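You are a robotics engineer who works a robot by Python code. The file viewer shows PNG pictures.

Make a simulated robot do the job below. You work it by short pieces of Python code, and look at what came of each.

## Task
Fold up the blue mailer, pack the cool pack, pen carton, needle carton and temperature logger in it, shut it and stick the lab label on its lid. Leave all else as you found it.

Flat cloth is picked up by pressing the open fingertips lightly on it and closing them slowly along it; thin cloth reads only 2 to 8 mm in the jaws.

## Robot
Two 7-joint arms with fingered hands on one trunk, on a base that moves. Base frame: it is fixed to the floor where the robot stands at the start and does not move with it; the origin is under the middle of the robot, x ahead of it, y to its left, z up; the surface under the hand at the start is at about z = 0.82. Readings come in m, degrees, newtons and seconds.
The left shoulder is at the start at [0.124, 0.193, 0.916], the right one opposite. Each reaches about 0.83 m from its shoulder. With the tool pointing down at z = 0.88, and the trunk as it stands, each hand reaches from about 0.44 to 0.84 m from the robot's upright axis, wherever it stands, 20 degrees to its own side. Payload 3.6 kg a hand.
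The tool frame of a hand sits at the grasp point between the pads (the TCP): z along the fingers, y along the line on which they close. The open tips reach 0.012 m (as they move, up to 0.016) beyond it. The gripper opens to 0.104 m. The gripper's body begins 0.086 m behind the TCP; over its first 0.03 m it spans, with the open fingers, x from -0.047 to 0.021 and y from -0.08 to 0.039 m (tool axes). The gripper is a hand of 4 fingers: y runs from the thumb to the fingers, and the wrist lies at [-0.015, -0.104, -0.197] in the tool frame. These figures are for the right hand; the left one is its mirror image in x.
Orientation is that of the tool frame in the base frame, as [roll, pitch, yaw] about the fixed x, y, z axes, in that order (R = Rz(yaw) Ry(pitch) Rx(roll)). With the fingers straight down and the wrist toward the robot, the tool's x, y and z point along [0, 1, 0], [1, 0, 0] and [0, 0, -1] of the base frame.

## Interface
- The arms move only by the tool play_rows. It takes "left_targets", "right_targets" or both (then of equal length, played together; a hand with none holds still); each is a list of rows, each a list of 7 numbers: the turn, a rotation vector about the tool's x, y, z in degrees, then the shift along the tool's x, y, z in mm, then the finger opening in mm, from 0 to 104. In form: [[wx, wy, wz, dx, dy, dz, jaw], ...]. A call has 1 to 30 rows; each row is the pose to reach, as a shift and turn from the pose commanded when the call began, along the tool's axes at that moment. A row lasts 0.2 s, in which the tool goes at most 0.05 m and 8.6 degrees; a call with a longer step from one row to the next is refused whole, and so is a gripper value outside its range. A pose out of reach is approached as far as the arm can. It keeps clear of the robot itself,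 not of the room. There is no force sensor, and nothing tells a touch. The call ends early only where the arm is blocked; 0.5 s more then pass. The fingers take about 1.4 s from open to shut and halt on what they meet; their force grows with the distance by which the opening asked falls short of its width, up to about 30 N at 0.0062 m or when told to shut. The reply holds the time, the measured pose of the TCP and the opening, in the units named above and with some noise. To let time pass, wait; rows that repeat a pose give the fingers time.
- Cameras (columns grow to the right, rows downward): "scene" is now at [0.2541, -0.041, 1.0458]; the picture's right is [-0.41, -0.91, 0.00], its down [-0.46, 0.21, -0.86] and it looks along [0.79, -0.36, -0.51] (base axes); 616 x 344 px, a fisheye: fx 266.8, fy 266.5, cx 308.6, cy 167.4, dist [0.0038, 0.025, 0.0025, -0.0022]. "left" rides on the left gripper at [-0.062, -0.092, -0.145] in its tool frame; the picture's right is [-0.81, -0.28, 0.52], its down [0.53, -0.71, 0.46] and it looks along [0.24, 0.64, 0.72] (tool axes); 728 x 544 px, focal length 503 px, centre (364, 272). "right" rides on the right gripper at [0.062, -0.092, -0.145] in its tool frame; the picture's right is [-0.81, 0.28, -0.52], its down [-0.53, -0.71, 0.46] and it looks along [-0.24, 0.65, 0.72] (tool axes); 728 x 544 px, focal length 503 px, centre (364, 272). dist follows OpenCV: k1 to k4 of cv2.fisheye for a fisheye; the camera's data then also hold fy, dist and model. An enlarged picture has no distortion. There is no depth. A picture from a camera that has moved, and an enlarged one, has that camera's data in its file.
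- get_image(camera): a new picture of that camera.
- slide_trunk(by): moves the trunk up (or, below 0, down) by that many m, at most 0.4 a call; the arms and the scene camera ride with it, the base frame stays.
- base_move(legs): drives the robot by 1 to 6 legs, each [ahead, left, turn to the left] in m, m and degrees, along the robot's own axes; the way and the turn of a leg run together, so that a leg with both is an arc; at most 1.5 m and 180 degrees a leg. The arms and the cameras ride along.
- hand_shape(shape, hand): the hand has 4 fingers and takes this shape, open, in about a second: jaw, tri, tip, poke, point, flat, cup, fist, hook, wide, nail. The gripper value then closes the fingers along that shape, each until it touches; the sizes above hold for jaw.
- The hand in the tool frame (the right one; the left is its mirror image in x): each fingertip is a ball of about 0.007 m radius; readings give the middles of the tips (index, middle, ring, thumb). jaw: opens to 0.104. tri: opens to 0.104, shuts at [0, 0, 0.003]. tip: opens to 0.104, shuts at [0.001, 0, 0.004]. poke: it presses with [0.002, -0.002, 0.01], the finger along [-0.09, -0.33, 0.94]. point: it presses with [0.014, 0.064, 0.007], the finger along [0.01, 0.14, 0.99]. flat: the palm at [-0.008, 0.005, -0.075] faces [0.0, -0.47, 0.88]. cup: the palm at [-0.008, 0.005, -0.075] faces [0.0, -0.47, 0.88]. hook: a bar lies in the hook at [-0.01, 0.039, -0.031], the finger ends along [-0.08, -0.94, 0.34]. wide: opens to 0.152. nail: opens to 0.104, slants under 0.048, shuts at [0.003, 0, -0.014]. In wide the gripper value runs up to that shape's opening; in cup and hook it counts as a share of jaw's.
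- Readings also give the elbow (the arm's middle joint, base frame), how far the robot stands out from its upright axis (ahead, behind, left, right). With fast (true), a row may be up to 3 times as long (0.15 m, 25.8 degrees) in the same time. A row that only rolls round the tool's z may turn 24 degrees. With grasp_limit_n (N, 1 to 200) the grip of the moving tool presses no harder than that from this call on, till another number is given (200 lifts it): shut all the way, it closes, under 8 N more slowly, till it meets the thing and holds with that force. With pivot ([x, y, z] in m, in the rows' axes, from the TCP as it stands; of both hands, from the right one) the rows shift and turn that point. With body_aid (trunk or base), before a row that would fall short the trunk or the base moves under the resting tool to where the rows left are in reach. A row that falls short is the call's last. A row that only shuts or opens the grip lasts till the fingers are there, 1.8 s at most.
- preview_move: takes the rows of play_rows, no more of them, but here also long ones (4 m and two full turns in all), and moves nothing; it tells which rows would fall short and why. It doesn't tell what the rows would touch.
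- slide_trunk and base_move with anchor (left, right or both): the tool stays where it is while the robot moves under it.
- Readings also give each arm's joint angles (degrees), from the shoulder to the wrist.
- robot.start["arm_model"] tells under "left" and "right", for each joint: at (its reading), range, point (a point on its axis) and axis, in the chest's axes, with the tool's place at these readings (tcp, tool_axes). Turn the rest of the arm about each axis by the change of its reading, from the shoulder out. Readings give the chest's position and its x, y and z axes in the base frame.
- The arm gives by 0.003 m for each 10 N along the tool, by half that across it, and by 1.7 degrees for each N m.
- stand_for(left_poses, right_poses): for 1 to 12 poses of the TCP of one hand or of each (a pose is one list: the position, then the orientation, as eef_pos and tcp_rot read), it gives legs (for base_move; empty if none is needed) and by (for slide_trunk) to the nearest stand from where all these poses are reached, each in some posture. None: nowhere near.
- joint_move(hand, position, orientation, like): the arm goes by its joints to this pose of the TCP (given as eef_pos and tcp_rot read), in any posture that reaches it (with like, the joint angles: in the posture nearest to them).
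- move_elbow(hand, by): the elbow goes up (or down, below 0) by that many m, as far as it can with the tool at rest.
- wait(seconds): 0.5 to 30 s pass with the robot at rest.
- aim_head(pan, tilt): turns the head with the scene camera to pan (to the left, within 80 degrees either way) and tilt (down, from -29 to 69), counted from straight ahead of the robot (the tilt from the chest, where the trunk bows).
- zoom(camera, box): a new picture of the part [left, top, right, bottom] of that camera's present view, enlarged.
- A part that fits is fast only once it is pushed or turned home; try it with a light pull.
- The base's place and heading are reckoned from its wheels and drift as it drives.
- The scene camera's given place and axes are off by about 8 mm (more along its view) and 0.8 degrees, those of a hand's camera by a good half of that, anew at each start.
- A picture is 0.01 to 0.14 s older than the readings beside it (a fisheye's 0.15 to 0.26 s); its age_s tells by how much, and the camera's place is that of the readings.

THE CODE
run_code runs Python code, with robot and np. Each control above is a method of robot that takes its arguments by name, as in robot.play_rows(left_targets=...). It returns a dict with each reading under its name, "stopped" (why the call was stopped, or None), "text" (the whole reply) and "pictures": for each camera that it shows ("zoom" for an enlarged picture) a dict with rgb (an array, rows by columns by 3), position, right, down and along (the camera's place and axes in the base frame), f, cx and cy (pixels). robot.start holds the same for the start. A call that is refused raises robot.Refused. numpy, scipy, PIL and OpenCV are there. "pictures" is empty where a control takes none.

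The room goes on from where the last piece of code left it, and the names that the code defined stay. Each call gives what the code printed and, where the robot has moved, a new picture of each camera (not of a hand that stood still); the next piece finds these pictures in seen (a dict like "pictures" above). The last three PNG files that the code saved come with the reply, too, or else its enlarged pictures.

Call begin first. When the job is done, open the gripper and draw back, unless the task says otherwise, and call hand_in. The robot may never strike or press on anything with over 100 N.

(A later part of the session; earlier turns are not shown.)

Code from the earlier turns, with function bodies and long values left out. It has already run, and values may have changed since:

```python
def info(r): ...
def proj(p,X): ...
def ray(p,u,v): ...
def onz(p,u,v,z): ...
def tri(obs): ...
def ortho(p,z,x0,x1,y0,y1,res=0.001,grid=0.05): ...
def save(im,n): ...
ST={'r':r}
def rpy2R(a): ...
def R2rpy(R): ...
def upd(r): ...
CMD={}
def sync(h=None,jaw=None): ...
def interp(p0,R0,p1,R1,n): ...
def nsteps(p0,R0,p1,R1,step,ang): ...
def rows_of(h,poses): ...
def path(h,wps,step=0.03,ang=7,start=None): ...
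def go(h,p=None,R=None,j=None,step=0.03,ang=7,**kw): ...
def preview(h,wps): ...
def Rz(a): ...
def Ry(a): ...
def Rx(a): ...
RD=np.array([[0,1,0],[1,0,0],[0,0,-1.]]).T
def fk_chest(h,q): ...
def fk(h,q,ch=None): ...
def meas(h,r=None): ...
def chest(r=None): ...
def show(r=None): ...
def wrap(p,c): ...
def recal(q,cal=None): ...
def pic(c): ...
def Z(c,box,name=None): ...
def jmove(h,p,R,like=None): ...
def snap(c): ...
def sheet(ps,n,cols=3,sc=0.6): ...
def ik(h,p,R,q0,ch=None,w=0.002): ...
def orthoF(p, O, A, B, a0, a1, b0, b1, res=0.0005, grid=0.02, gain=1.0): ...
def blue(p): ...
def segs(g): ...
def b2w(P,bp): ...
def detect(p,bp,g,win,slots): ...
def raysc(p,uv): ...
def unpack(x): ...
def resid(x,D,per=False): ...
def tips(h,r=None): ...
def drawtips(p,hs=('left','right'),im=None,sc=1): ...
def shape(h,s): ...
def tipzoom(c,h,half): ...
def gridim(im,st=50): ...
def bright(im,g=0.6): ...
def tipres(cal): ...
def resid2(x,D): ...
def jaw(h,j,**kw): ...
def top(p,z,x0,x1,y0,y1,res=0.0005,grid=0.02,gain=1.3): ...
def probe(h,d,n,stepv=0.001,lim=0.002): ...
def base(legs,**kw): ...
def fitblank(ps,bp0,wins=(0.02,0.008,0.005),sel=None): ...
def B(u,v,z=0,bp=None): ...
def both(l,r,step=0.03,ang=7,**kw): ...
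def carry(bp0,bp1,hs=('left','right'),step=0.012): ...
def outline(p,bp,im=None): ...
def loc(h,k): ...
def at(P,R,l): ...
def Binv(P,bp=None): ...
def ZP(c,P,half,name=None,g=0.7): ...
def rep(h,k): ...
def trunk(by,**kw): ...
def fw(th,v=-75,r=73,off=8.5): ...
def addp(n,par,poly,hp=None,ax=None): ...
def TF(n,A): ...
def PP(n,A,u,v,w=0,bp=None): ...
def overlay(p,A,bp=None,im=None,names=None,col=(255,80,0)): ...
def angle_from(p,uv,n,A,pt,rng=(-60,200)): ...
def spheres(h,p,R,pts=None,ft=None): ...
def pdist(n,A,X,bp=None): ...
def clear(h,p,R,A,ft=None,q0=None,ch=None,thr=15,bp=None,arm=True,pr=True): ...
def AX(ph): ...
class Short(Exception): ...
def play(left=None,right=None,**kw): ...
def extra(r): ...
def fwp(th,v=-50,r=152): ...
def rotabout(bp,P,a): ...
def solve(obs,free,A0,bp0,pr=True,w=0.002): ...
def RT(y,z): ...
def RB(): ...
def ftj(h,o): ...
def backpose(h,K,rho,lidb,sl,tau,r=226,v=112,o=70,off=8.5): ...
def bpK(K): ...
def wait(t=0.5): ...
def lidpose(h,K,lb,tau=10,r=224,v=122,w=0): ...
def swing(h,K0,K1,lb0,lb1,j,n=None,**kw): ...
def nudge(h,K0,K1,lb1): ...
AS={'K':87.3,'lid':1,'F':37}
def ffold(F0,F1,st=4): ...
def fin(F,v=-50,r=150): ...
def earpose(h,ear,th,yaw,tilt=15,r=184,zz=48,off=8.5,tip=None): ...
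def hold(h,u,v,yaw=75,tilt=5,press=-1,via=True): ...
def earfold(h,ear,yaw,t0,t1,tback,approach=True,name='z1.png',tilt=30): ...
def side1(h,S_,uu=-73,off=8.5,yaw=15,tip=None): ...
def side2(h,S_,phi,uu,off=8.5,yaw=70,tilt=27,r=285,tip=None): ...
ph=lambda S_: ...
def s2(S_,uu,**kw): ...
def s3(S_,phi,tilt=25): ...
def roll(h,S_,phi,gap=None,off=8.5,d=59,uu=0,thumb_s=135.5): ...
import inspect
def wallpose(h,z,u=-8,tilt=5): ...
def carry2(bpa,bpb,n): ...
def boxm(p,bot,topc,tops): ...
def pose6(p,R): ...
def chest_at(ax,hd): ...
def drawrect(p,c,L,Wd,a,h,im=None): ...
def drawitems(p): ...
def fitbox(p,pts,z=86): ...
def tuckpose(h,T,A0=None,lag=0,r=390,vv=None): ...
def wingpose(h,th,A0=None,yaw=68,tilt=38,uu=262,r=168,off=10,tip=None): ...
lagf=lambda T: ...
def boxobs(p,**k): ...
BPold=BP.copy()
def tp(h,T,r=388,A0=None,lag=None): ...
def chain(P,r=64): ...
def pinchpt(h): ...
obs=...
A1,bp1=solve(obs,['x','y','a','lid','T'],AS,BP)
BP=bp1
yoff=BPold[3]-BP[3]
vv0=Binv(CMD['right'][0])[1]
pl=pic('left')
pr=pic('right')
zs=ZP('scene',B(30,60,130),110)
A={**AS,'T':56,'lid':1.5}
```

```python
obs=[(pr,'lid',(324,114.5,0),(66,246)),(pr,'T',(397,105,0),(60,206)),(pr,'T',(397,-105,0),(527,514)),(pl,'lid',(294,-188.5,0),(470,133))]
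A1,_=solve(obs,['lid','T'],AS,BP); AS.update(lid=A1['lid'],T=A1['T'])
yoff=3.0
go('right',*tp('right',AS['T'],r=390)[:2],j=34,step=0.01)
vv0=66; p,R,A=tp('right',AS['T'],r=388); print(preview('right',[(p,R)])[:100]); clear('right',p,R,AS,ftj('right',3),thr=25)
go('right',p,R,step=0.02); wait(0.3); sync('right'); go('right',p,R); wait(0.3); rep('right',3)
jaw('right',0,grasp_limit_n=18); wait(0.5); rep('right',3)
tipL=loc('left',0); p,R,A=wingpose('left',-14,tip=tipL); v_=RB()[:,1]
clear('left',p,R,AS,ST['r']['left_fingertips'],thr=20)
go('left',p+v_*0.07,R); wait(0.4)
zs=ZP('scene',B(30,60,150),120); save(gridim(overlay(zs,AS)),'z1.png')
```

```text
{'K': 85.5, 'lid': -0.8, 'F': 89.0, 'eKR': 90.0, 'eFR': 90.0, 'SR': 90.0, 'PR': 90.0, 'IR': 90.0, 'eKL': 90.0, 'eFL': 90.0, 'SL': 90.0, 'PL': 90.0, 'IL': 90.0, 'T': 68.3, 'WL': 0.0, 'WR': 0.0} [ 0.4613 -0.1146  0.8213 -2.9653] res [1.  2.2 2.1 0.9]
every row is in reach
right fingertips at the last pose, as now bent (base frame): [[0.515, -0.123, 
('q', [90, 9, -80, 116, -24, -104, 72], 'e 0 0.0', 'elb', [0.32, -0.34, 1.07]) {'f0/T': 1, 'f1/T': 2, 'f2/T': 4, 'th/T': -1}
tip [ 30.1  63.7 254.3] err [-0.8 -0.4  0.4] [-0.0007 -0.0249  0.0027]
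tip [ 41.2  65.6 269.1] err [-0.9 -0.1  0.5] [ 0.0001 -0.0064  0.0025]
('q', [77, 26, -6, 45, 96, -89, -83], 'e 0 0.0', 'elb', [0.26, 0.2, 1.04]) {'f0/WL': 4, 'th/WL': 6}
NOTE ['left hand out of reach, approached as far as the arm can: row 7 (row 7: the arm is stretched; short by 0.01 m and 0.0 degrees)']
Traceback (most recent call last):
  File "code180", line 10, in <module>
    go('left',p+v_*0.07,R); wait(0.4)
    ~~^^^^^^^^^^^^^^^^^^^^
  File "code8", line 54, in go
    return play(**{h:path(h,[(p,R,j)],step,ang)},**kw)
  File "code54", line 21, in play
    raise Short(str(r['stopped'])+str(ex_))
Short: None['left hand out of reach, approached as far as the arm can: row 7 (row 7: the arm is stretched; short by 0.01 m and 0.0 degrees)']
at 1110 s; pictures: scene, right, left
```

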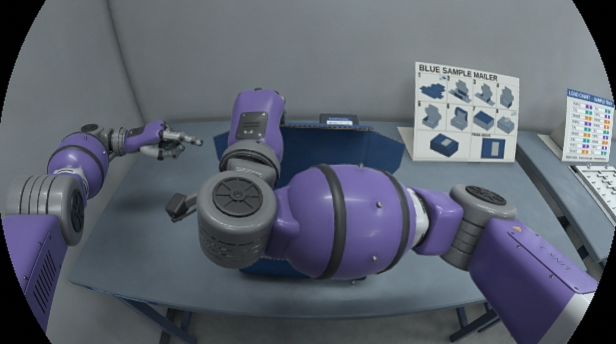

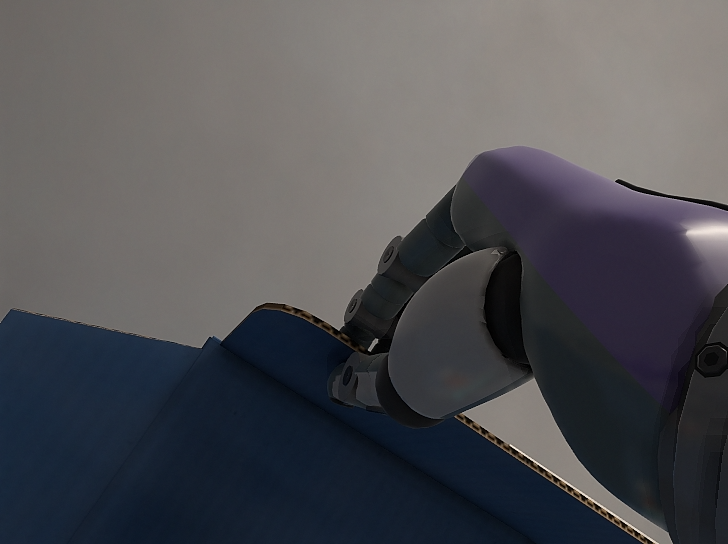

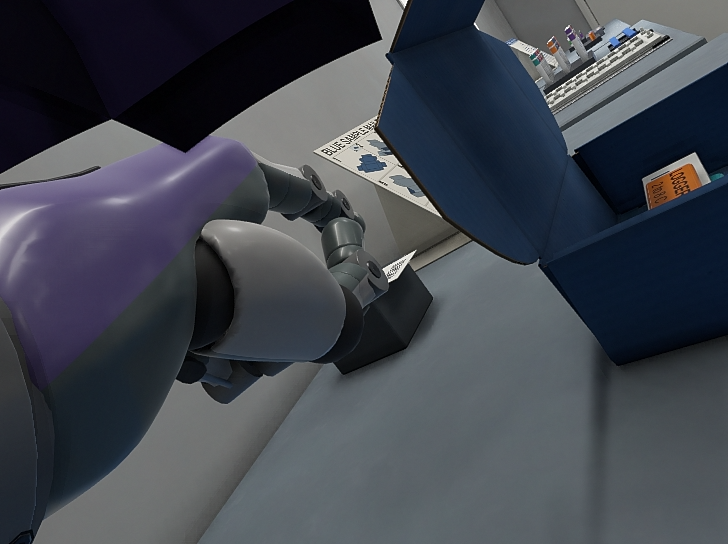

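```python
p,R,A=wingpose('left',-14,tip=tipL); print(preview('left',[(p+v_*0.03,R),(p,R)])[:100])
go('left',p+v_*0.03,R,step=0.015); go('left',p,R,step=0.012); wait(0.3); rep('left',0)
pl=pic('left'); save(gridim(overlay(pl,AS)),'z1.png')
play(left=[(*wingpose('left',t,tip=tipL)[:2],96) for t in np.linspace(-9,45,11)]); wait(0.6); rep('left',0); rep('right',3)
A={**AS,'WL':45}; pl=pic('left'); save(gridim(overlay(pl,A)),'z2.png'); pr=pic('right'); save(gridim(overlay(pr,A)),'z3.png')
```

```text
every row is in reach
left fingertips at the last pose, as now bent (base frame): [[0.589, -0.044, 0
tip [120.4 163.5 180.7] err [ 0.7 -0.4  1.6] [-0.015   0.0633  0.0005]
tip [ 66.8 162.2 184.1] err [-0.1  1.3  0.8] [-0.0145  0.0617  0.0002]
tip [ 40.3  64.5 269.4] err [-1.  -0.9  1.8] [-0.0002 -0.0077  0.0025]
at 1116 s; pictures: scene, left, z1.png, z2.png, z3.png
```

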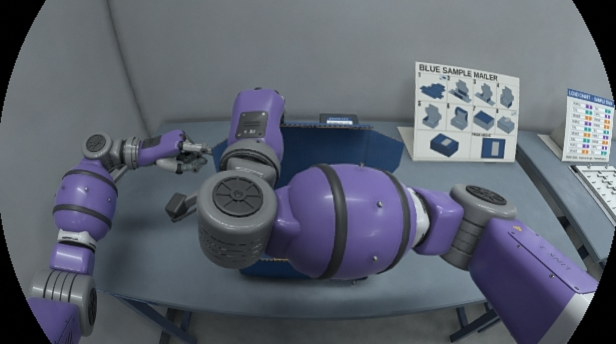

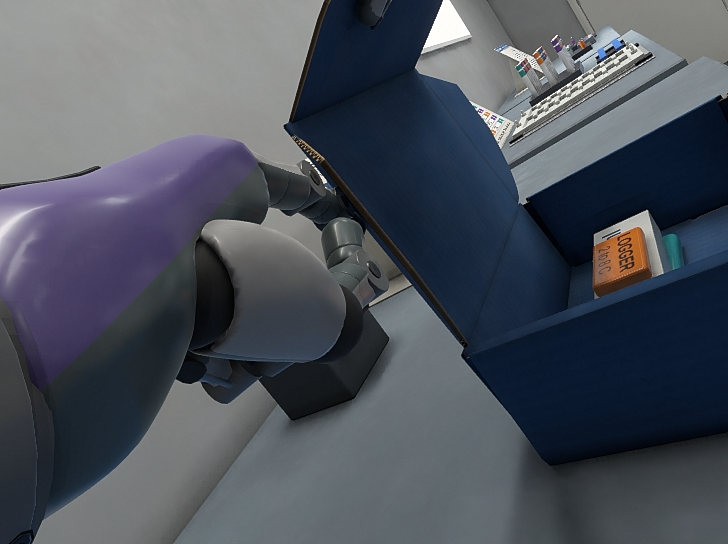

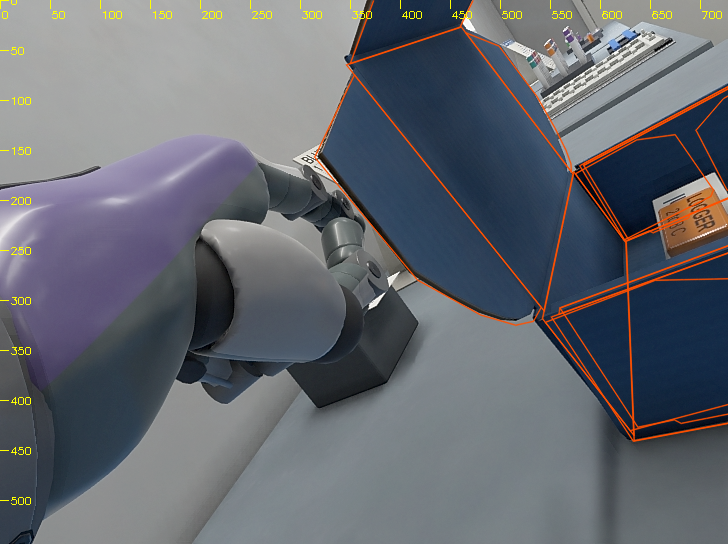

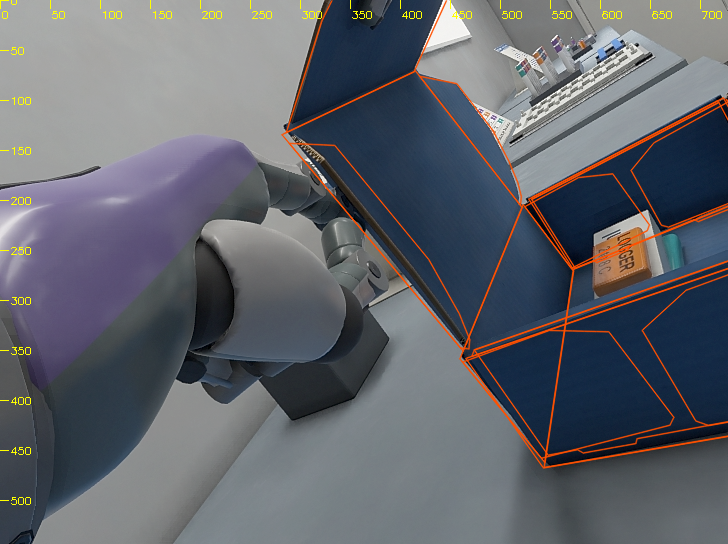

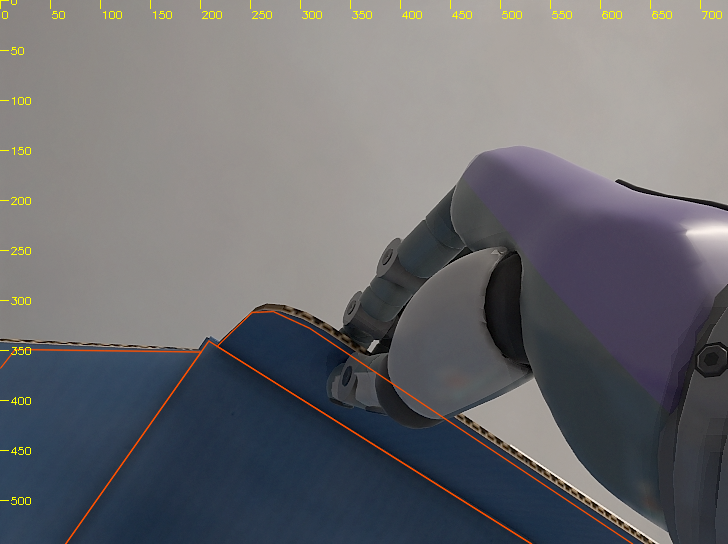

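```python
play(left=[(*wingpose('left',t,tip=tipL,off=9)[:2],96) for t in np.linspace(50,98,11)]); wait(0.6); rep('left',0); rep('right',3)
A={**AS,'WL':95}; pl=pic('left'); save(gridim(overlay(pl,A)),'z2.png'); pr=pic('right'); save(gridim(overlay(pr,A)),'z3.png'); zs=ZP('scene',B(30,110,170),70); save(gridim(overlay(zs,A)),'z1.png')
```

```text
tip [ 42.7 118.9 189.3] err [-0.3  1.2  1.3] [-0.0144  0.063  -0.0017]
tip [ 40.5  64.5 269.2] err [-0.8 -0.8  1.6] [-0.0002 -0.0077  0.0025]
at 1120 s; pictures: scene, left, z2.png, z3.png, z1.png
```

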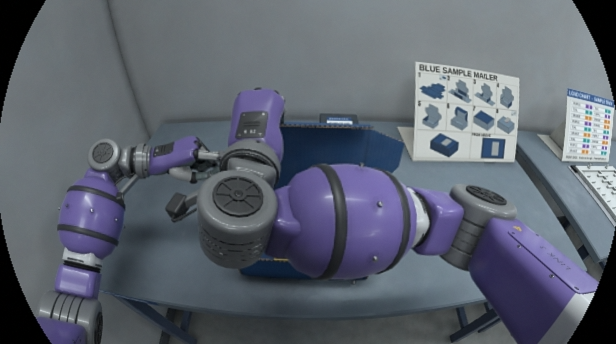

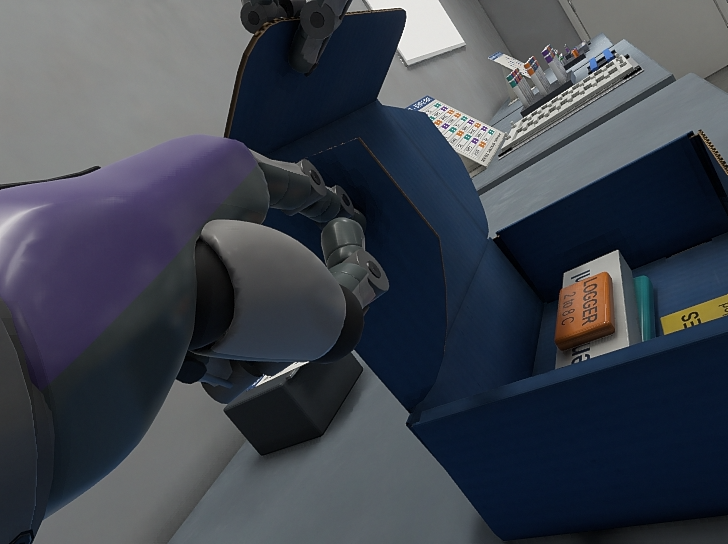

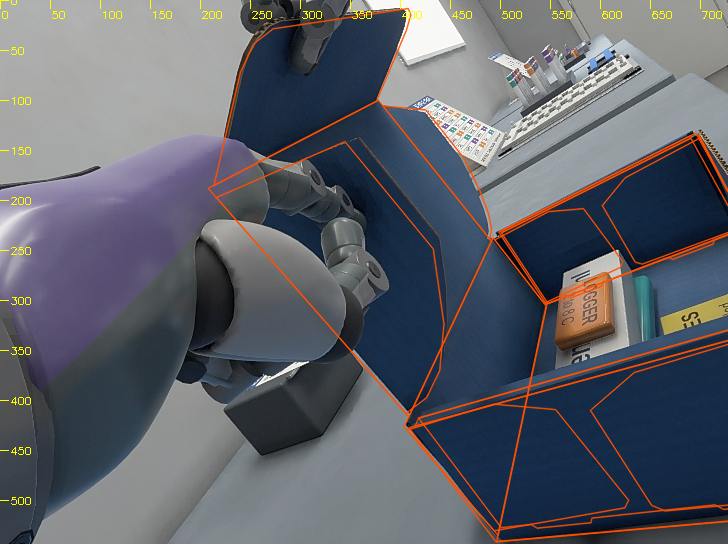

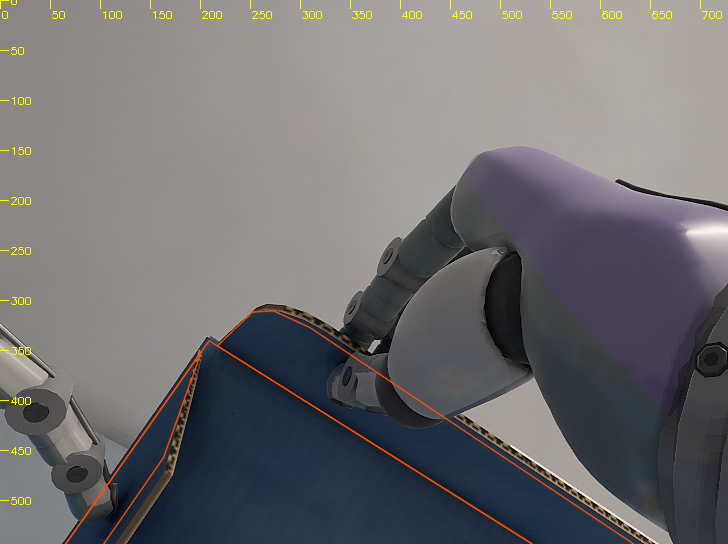

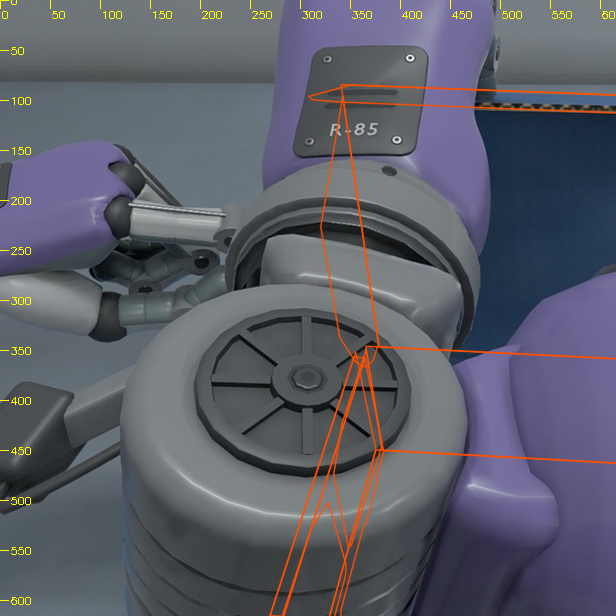

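```python
play(left=[(*wingpose('left',t,tip=tipL,off=9)[:2],96) for t in np.linspace(92,50,8)])
go('left',CMD['left'][0]+v_*0.05+[-0.02,0,0],step=0.02); go('left',np.array([0.42,0.18,1.05]),Rz(-55)@Ry(-38)@RD)
jaw('right',34); wait(0.5)
p,R,_=CMD['right']; go('right',p-R[:,2]*0.045,step=0.015)
go('right',np.array([0.44,-0.25,1.13]),Rz(25)@Ry(-40)@RD); go('right',np.array([0.42,-0.42,1.05]),Rz(55)@Ry(-38)@RD); shape('right','point'); shape('left','jaw'); wait(0.7); jaw('left',34); sync()
AS['WL']=60
zs=ZP('scene',B(30,0,140),135); save(gridim(overlay(zs,AS)),'z1.png'); save(gridim(zs['rgb']),'z2.png'); show()
```

```text
NOTE ['right hand out of reach, approached as far as the arm can: row 4 (row 4: joint 4 at its end (1 is at the shoulder); short by 0.015 m and 2.0 degrees)']
Traceback (most recent call last):
  File "code183", line 5, in <module>
    go('right',np.array([0.44,-0.25,1.13]),Rz(25)@Ry(-40)@RD); go('right',np.array([0.42,-0.42,1.05]),Rz(55)@Ry(-38)@RD); shape('right','point'); shape('left','jaw'); wait(0.7); jaw('left',34); sync()
    ~~^^^^^^^^^^^^^^^^^^^^^^^^^^^^^^^^^^^^^^^^^^^^^^^^^^^^^^^
  File "code8", line 54, in go
    return play(**{h:path(h,[(p,R,j)],step,ang)},**kw)
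  File "code54", line 21, in play
    raise Short(str(r['stopped'])+str(ex_))
Short: None['right hand out of reach, approached as far as the arm can: row 4 (row 4: joint 4 at its end (1 is at the shoulder); short by 0.015 m and 2.0 degrees)']
at 1128 s; pictures: scene, right, left
```

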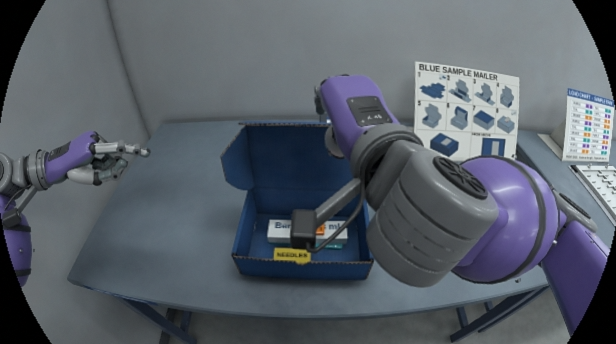

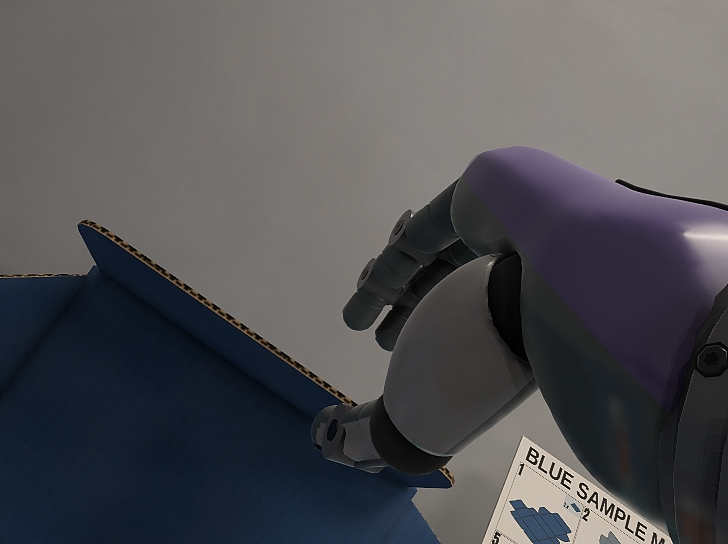

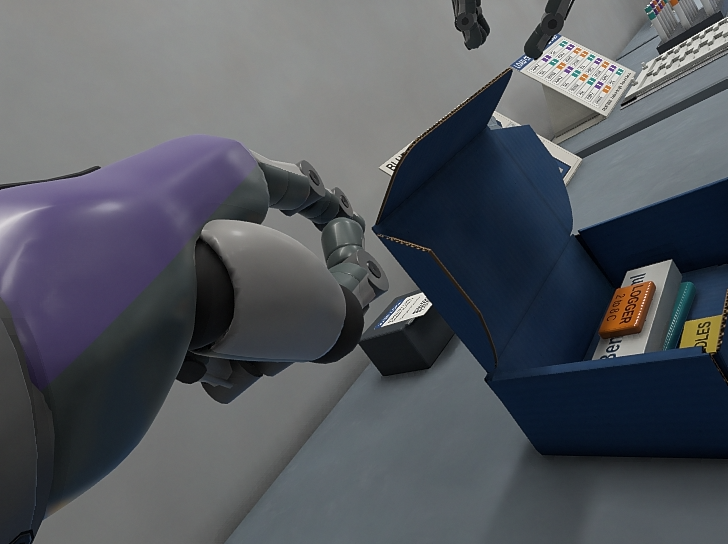

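```python
show()
seq=[(np.array([0.47,-0.28,1.15]),Rz(40)@Ry(-35)@RD),(np.array([0.47,-0.42,1.12]),Rz(55)@Ry(-38)@RD),(np.array([0.44,-0.43,1.05]),Rz(58)@Ry(-38)@RD)]
print(preview('right',seq)[:200])
for p,R in seq: go('right',p,R)
shape('right','point'); shape('left','jaw'); wait(0.7); jaw('left',34); sync()
AS['WL']=60
zs=ZP('scene',B(30,0,140),135); save(gridim(overlay(zs,AS)),'z1.png'); save(gridim(zs['rgb']),'z2.png'); show(); print(ST['r']['right_fingertips'])
pl=pic('left'); pr=pic('right'); save(gridim(overlay(pr,AS)),'z3.png')
```

```text
left [0.4189 0.1822 1.0534] gap 0.096 point err [-1.1  2.2  3.4] [-0.   0.2 -0. ] elb [0.072 0.3   1.003] q [33.1, 48.0, 23.7, 103.6, 110.6, -77.4, -49.2]
right [ 0.4574 -0.1494  1.1243] gap 0.0338 jaw err [0. 0. 0.] [0. 0. 0.] elb [ 0.295 -0.469  1.077] q [88.0, 33.8, -65.5, 143.9, -2.6, -96.6, 66.0]
right hand would fall short: row 1, 2, 3 (row 1: joint 4 at its end (1 is at the shoulder); short by 0.131 m and 30.0 degrees; another posture of the arm reaches the last pose; with body_aid the robot
NOTE ['right hand out of reach, approached as far as the arm can: row 1 (row 1: joint 4 at its end (1 is at the shoulder); short by 0.025 m and 6.0 degrees)']
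Traceback (most recent call last):
  File "code184", line 4, in <module>
    for p,R in seq: go('right',p,R)
                    ~~^^^^^^^^^^^^^
  File "code8", line 54, in go
    return play(**{h:path(h,[(p,R,j)],step,ang)},**kw)
  File "code54", line 21, in play
    raise Short(str(r['stopped'])+str(ex_))
Short: None['right hand out of reach, approached as far as the arm can: row 1 (row 1: joint 4 at its end (1 is at the shoulder); short by 0.025 m and 6.0 degrees)']
at 1129 s; pictures: scene
```

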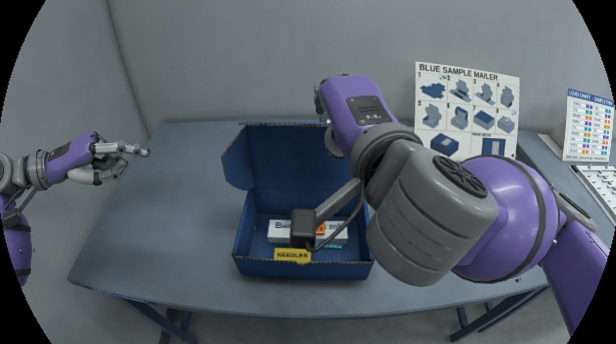

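```python
def wd(h,p,R):
    s=1 if h=='right' else -1; sh=fk(h,ST['r'][h+'_joint angles'])[2][1]; return round(float(np.linalg.norm(p+R@np.array([-0.015*s,-0.104,-0.197])-sh)),3)
def safe(h,seq,**kw):
    t=preview(h,seq)
    if not t.startswith('every'): raise Short(t[:400])
    for p,R in seq: go(h,p,R,**kw)
seq=[(np.array([0.48,-0.16,1.17]),Rz(20)@Ry(-25)@RD),(np.array([0.49,-0.27,1.17]),Rz(45)@Ry(-25)@RD),(np.array([0.47,-0.42,1.13]),Rz(58)@Ry(-35)@RD),(np.array([0.44,-0.43,1.05]),Rz(58)@Ry(-38)@RD)]
print([wd('right',*x) for x in seq])
safe('right',seq)
shape('right','point'); shape('left','jaw'); wait(0.7); jaw('left',34); sync()
AS['WL']=60
zs=ZP('scene',B(30,0,140),135); save(gridim(overlay(zs,AS)),'z1.png'); save(gridim(zs['rgb']),'z2.png'); show(); print(ST['r']['right_fingertips'])
pl=pic('left'); pr=pic('right'); save(gridim(overlay(pr,AS)),'z3.png')
```

```text
[0.312, 0.361, 0.433, 0.42]
left [0.4193 0.1811 1.0527] gap 0.0333 jaw err [0. 0. 0.] [0. 0. 0.] elb [0.069 0.301 1.002] q [33.0, 47.9, 23.7, 103.4, 110.5, -77.4, -49.4]
right [ 0.4398 -0.4269  1.0519] gap 0.0 point err [0. 0. 0.] [0. 0. 0.] elb [ 0.061 -0.616  1.079] q [18.3, 66.6, 18.9, 103.6, 130.3, -58.4, -61.0]
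[[0.0135, 0.0636, -0.0004], [-0.0098, -0.006, -0.0578], [-0.025, -0.0104, -0.0621], [0.0183, 0.0312, -0.027]]
at 1140 s; pictures: scene, right, left, z1.png, z2.png, z3.png
```

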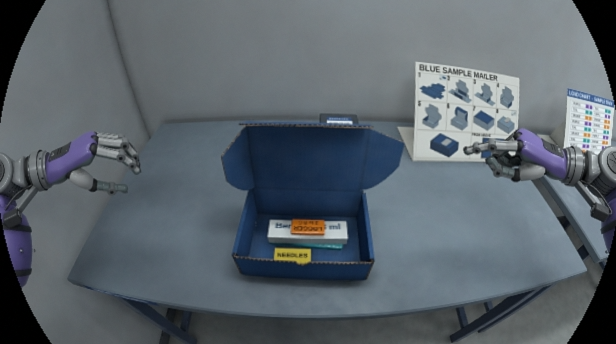

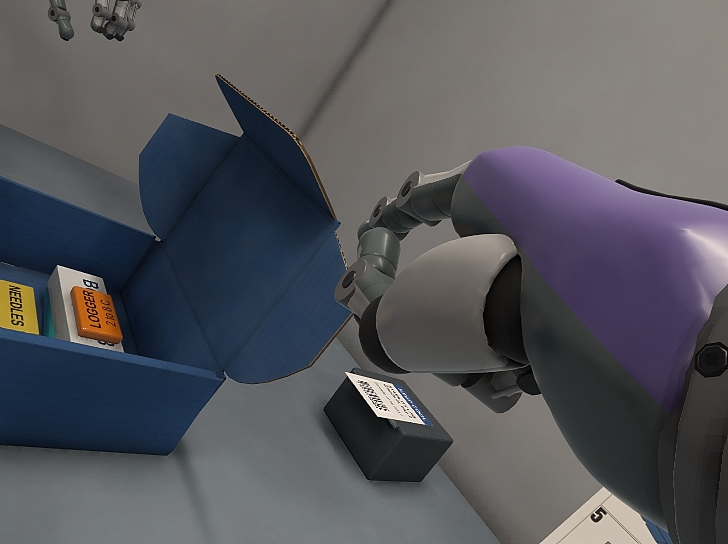

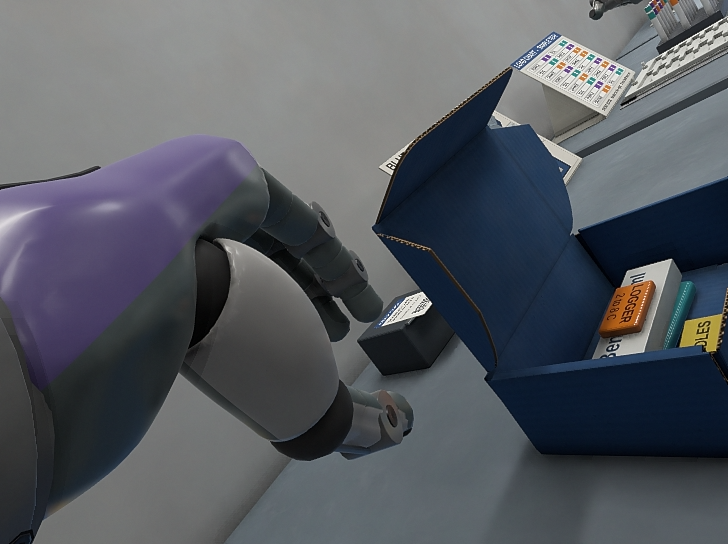

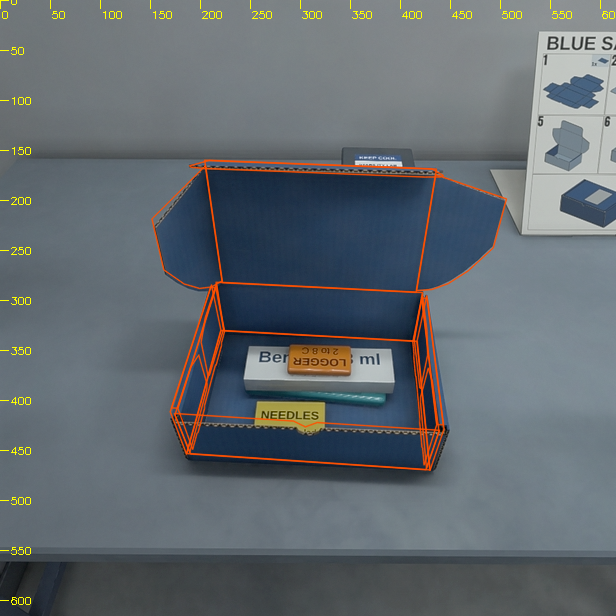

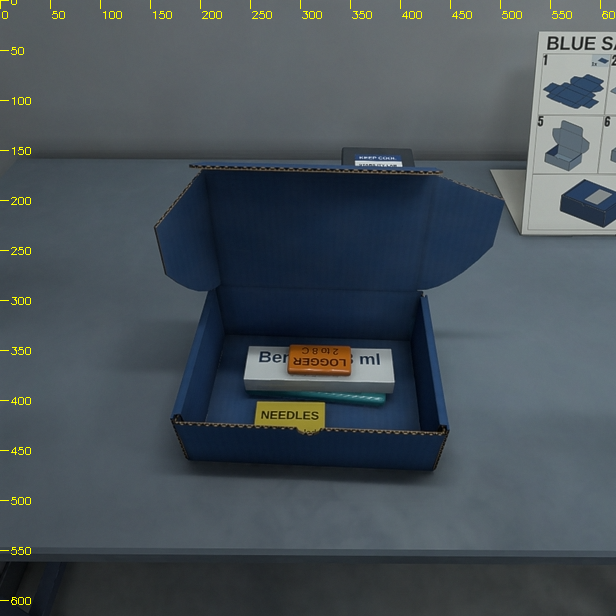

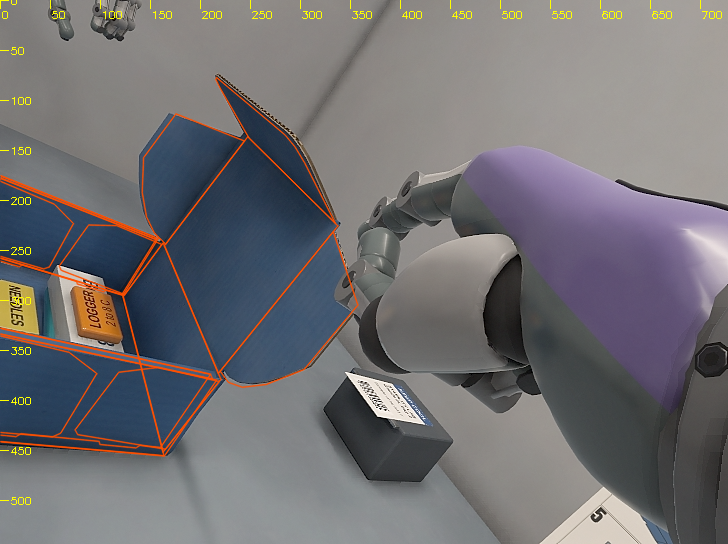

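```python
_,BP=solve(boxobs(zs,FLt=(171,421),FRt=(449,431),FLb=(187,459),FRb=(437,471),RLt=(207,293),RRt=(428,296)),['x','y','a'],AS,BP,pr=False); print(BP)
obs=[(pr,'lid',(324,-114.5,0),(338,223)),(pr,'T',(402.5,92,0),(220,76)),(pr,'WL',(294,188.5,0),(170,113)),(pl,'lid',(324,114.5,0),(375,228)),(pl,'lid',(294,-188.5,0),(529,124)),(pl,'WL',(294,188.5,0),(431,249)),(pl,'T',(402.5,-92,0),(510,69)),(zs,'WL',(294,188.5,0),(155,228)),(zs,'lid',(294,-188.5,0),(503,202)),(zs,'T',(397,105,0),(190,167)),(zs,'T',(397,-105,0),(441,172))]
A1,_=solve(obs,['lid','T','WL'],AS,BP); AS.update(lid=A1['lid'],T=A1['T'],WL=A1['WL'])
yoff=-3.0; vv0=-66; p,R,A=tp('left',AS['T'],r=388,lag=16)
clear('left',p,R,AS,ftj('left',3),thr=25)
seq=[(np.array([0.46,0.12,1.13]),Rz(-45)@Ry(-25)@RD),(np.array([0.47,-0.02,1.16]),Rz(-25)@Ry(-25)@RD),(p-R[:,2]*0.045,R)]
print([wd('left',*x) for x in seq],wd('left',p,R)); print(preview('left',seq+[(p,R)])[:200])
safe('left',seq); wait(0.4); sync('left'); pl=pic('left'); save(gridim(overlay(pl,AS)),'z1.png'); show()
```

```text
[ 0.4564 -0.1164  0.8213 -1.1434]
{'K': 85.5, 'lid': -1.4, 'F': 89.0, 'eKR': 90.0, 'eFR': 90.0, 'SR': 90.0, 'PR': 90.0, 'IR': 90.0, 'eKL': 90.0, 'eFL': 90.0, 'SL': 90.0, 'PL': 90.0, 'IL': 90.0, 'T': 66.1, 'WL': 64.3, 'WR': 0.0} [ 0.4564 -0.1164  0.8213 -1.1434] res [1.8 6.3 4.4 0.9 3.3 3.  2.6 2.8 5.1 0.6 0.3]
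('q', [47, -18, -38, 122, -37, -74, 16], 'e 0 0.0', 'elb', [0.16, -0.05, 0.93]) {'f0/T': 1, 'f1/T': 1, 'f2/T': 4, 'th/T': -1}
[0.38, 0.304, 0.317] 0.342
every row is in reach
left fingertips at the last pose, as now bent (base frame): [[0.488, -0.267, 1.108], [0.492, -0.251, 1.11], [0.493, -0.235, 1.114], [0.456, -0.253, 1.077]]
left [ 0.4726 -0.1841  1.1279] gap 0.0339 jaw err [0. 0. 0.] [0. 0. 0.] elb [0.307 0.095 1.063] q [88.0, 9.5, -67.1, 127.3, -12.0, -106.3, 59.5]
right [ 0.4397 -0.427   1.0519] gap 0.0 point err [-0.1 -0.   0. ] [0. 0. 0.] elb [ 0.062 -0.616  1.077] q [18.2, 66.6, 18.9, 103.6, 130.2, -58.4, -61.0]
at 1144 s; pictures: scene, left, z1.png
```

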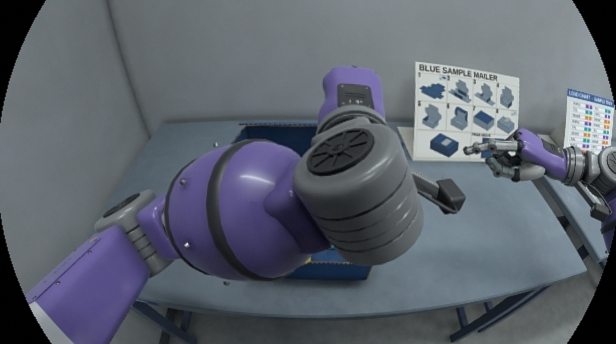

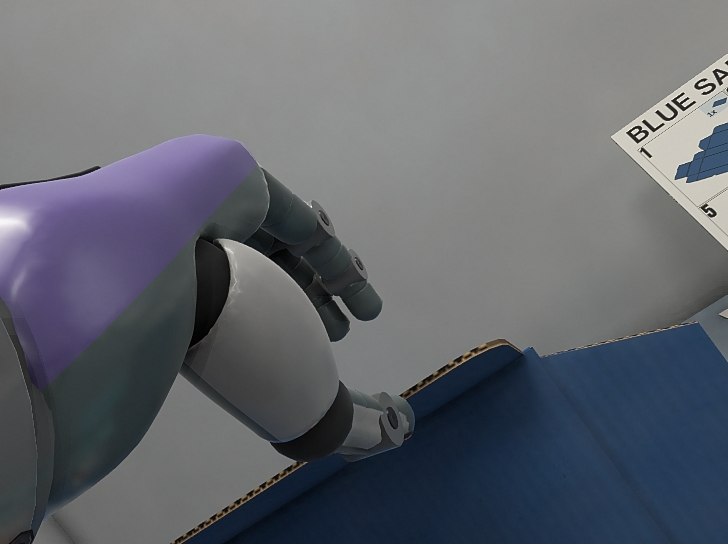

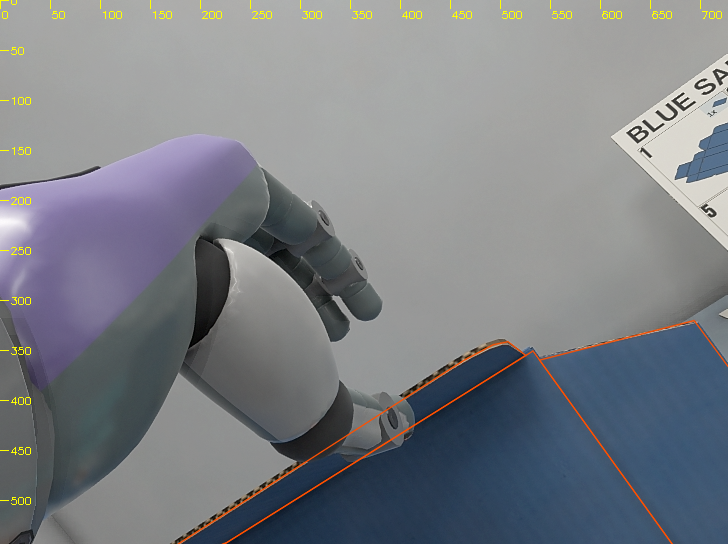

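```python
go('left',p,R,step=0.012); wait(0.3); jaw('left',0,grasp_limit_n=18); wait(0.5); rep('left',3)
v_=RB()[:,1]; tipR=loc('right',0); p,R,A=wingpose('right',-14,tip=tipR)
safe('right',[(p-v_*0.045+[-0.02,0,0.0],R),(p-v_*0.03,R)],step=0.02); sync('right'); go('right',p,R,step=0.012); wait(0.3); rep('right',0)
pr=pic('right'); save(gridim(overlay(pr,AS)),'z1.png')
play(right=[(*wingpose('right',t,tip=tipR)[:2],CMD['right'][2]) for t in np.linspace(-9,45,11)]); wait(0.6); rep('right',0); rep('left',3)
A={**AS,'WR':42}; pl=pic('left'); save(gridim(overlay(pl,A)),'z2.png'); pr=pic('right'); save(gridim(overlay(pr,A)),'z3.png')
```

```text
tip [ 43.8 -65.5 269. ] err [ 0.3  1.5 -0.5] [-0.0014 -0.009   0.0034]
tip [ 117.8 -164.3  178.7] err [-2.6  0.  -0.6] [ 0.0135  0.0636 -0.0004]
tip [  64.9 -160.4  183.7] err [-2.1  0.6  0.1] [ 0.0138  0.0617 -0.0004]
tip [ 42.9 -64.6 269.9] err [-0.3  1.1  0.4] [-0.0002 -0.0093  0.0031]
at 1157 s; pictures: scene, right, left, z1.png, z2.png, z3.png
```

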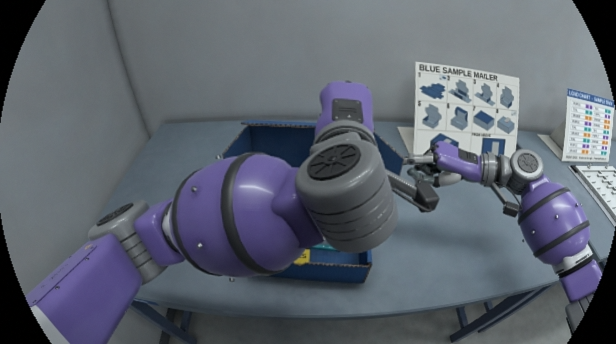

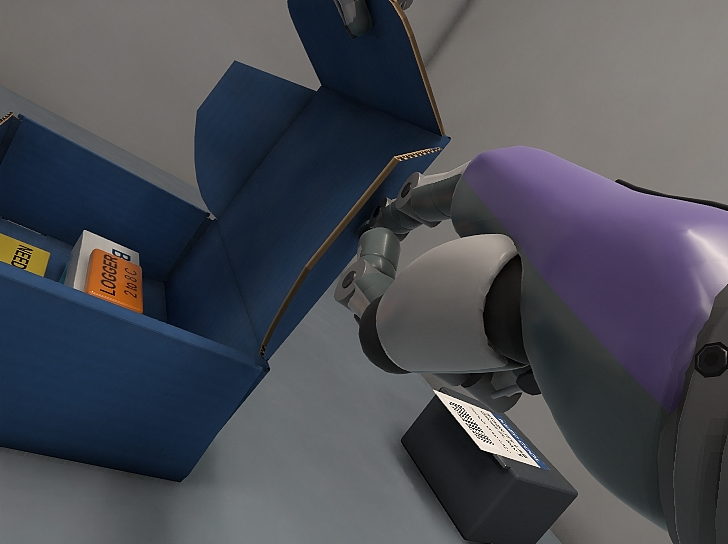

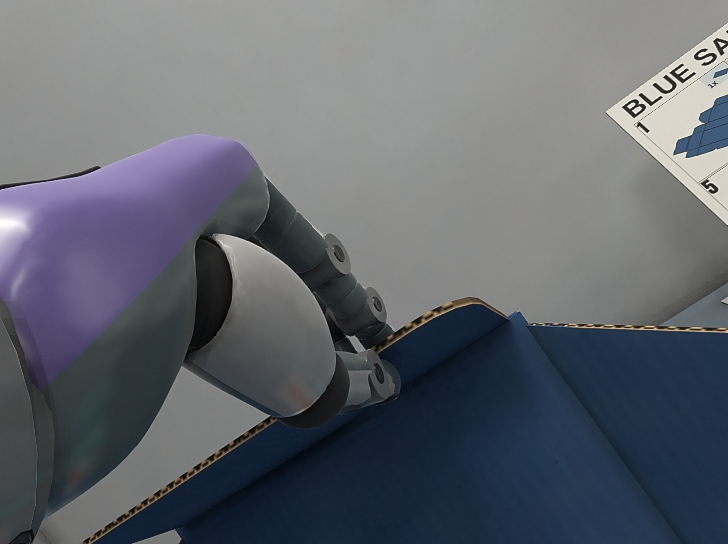

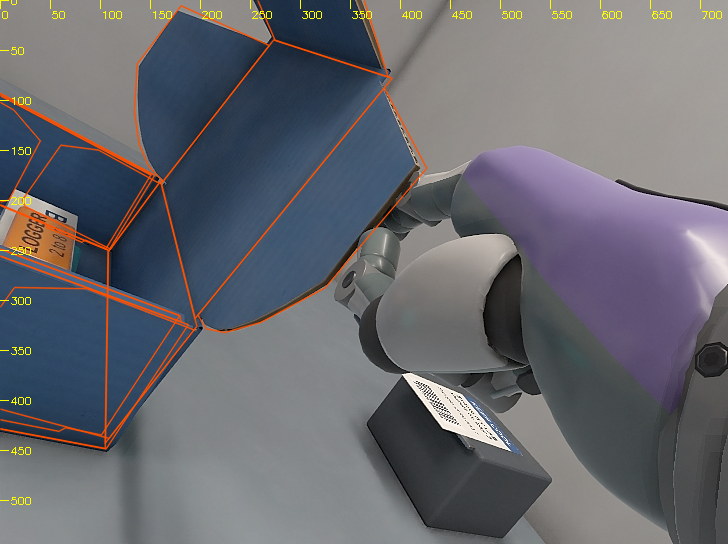

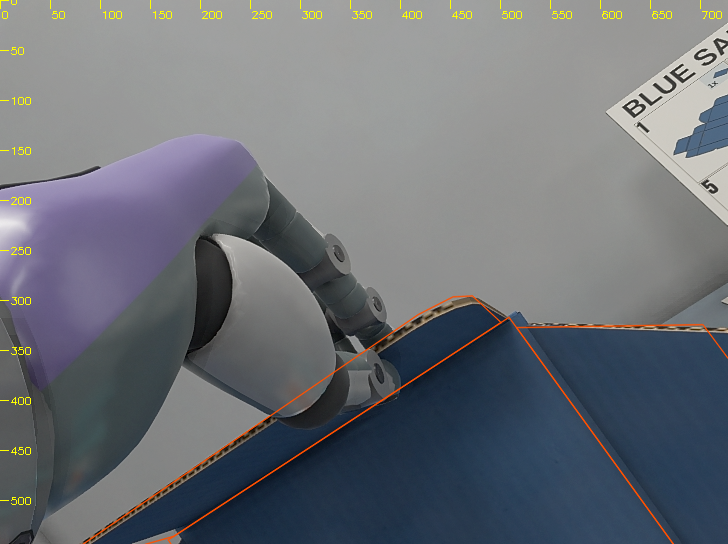

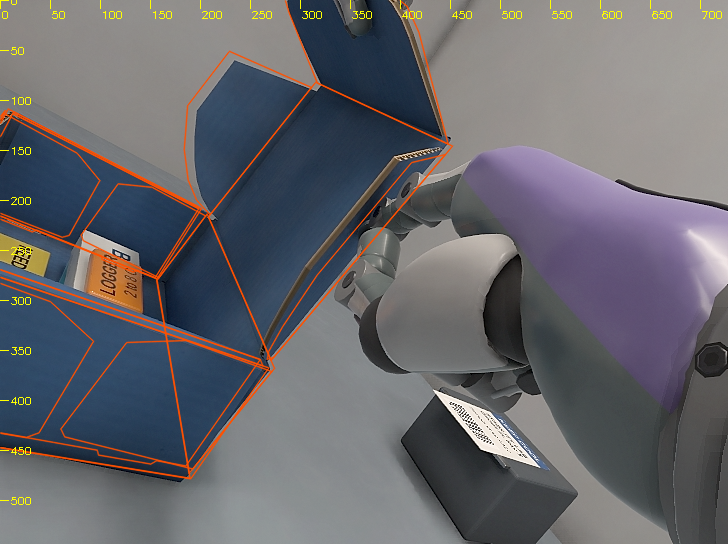

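```python
jr=CMD['right'][2]
play(right=[(*wingpose('right',t,tip=tipR,off=9)[:2],jr) for t in np.linspace(50,97,11)]); wait(0.6); rep('right',0); rep('left',3)
A={**AS,'WR':95}; pl=pic('left'); save(gridim(overlay(pl,A)),'z3.png')
play(right=[(*wingpose('right',t,tip=tipR,off=9)[:2],jr) for t in np.linspace(92,50,8)])
go('right',CMD['right'][0]-v_*0.04+[-0.03,0,0],step=0.02)
jaw('left',34); wait(0.5); p,R,_=CMD['left']; go('left',p-R[:,2]*0.045,step=0.015)
safe('left',[(np.array([0.48,-0.07,1.17]),Rz(-20)@Ry(-25)@RD),(np.array([0.49,0.04,1.17]),Rz(-45)@Ry(-25)@RD),(np.array([0.46,0.15,1.12]),Rz(-58)@Ry(-35)@RD),(np.array([0.44,0.15,1.04]),Rz(-62)@Ry(-38)@RD)])
AS['WR']=63; wait(0.5); sync()
zs=ZP('scene',B(30,0,140),135); save(gridim(overlay(zs,AS)),'z1.png'); save(gridim(zs['rgb']),'z2.png'); show(); pl=pic('left'); pr=pic('right')
```

```text
tip [  41.1 -117.   187.1] err [-2.5 -0.1  0.4] [0.0139 0.0634 0.0002]
tip [ 43.4 -63.5 270.2] err [0.5 1.4 0. ] [ 0.0006 -0.0091  0.0024]
left [0.4386 0.1526 1.0414] gap 0.0352 jaw err [0. 0. 0.] [0. 0. 0.] elb [0.111 0.281 0.989] q [42.1, 43.4, 16.2, 98.8, 108.0, -82.7, -52.5]
right [ 0.4775 -0.3641  0.9643] gap 0.0 point err [0. 0. 0.] [0. 0. 0.] elb [ 0.124 -0.579  1.027] q [40.7, 55.5, -9.5, 92.0, 125.3, -61.7, -72.3]
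at 1172 s; pictures: scene, right, left, z3.png, z1.png, z2.png
```

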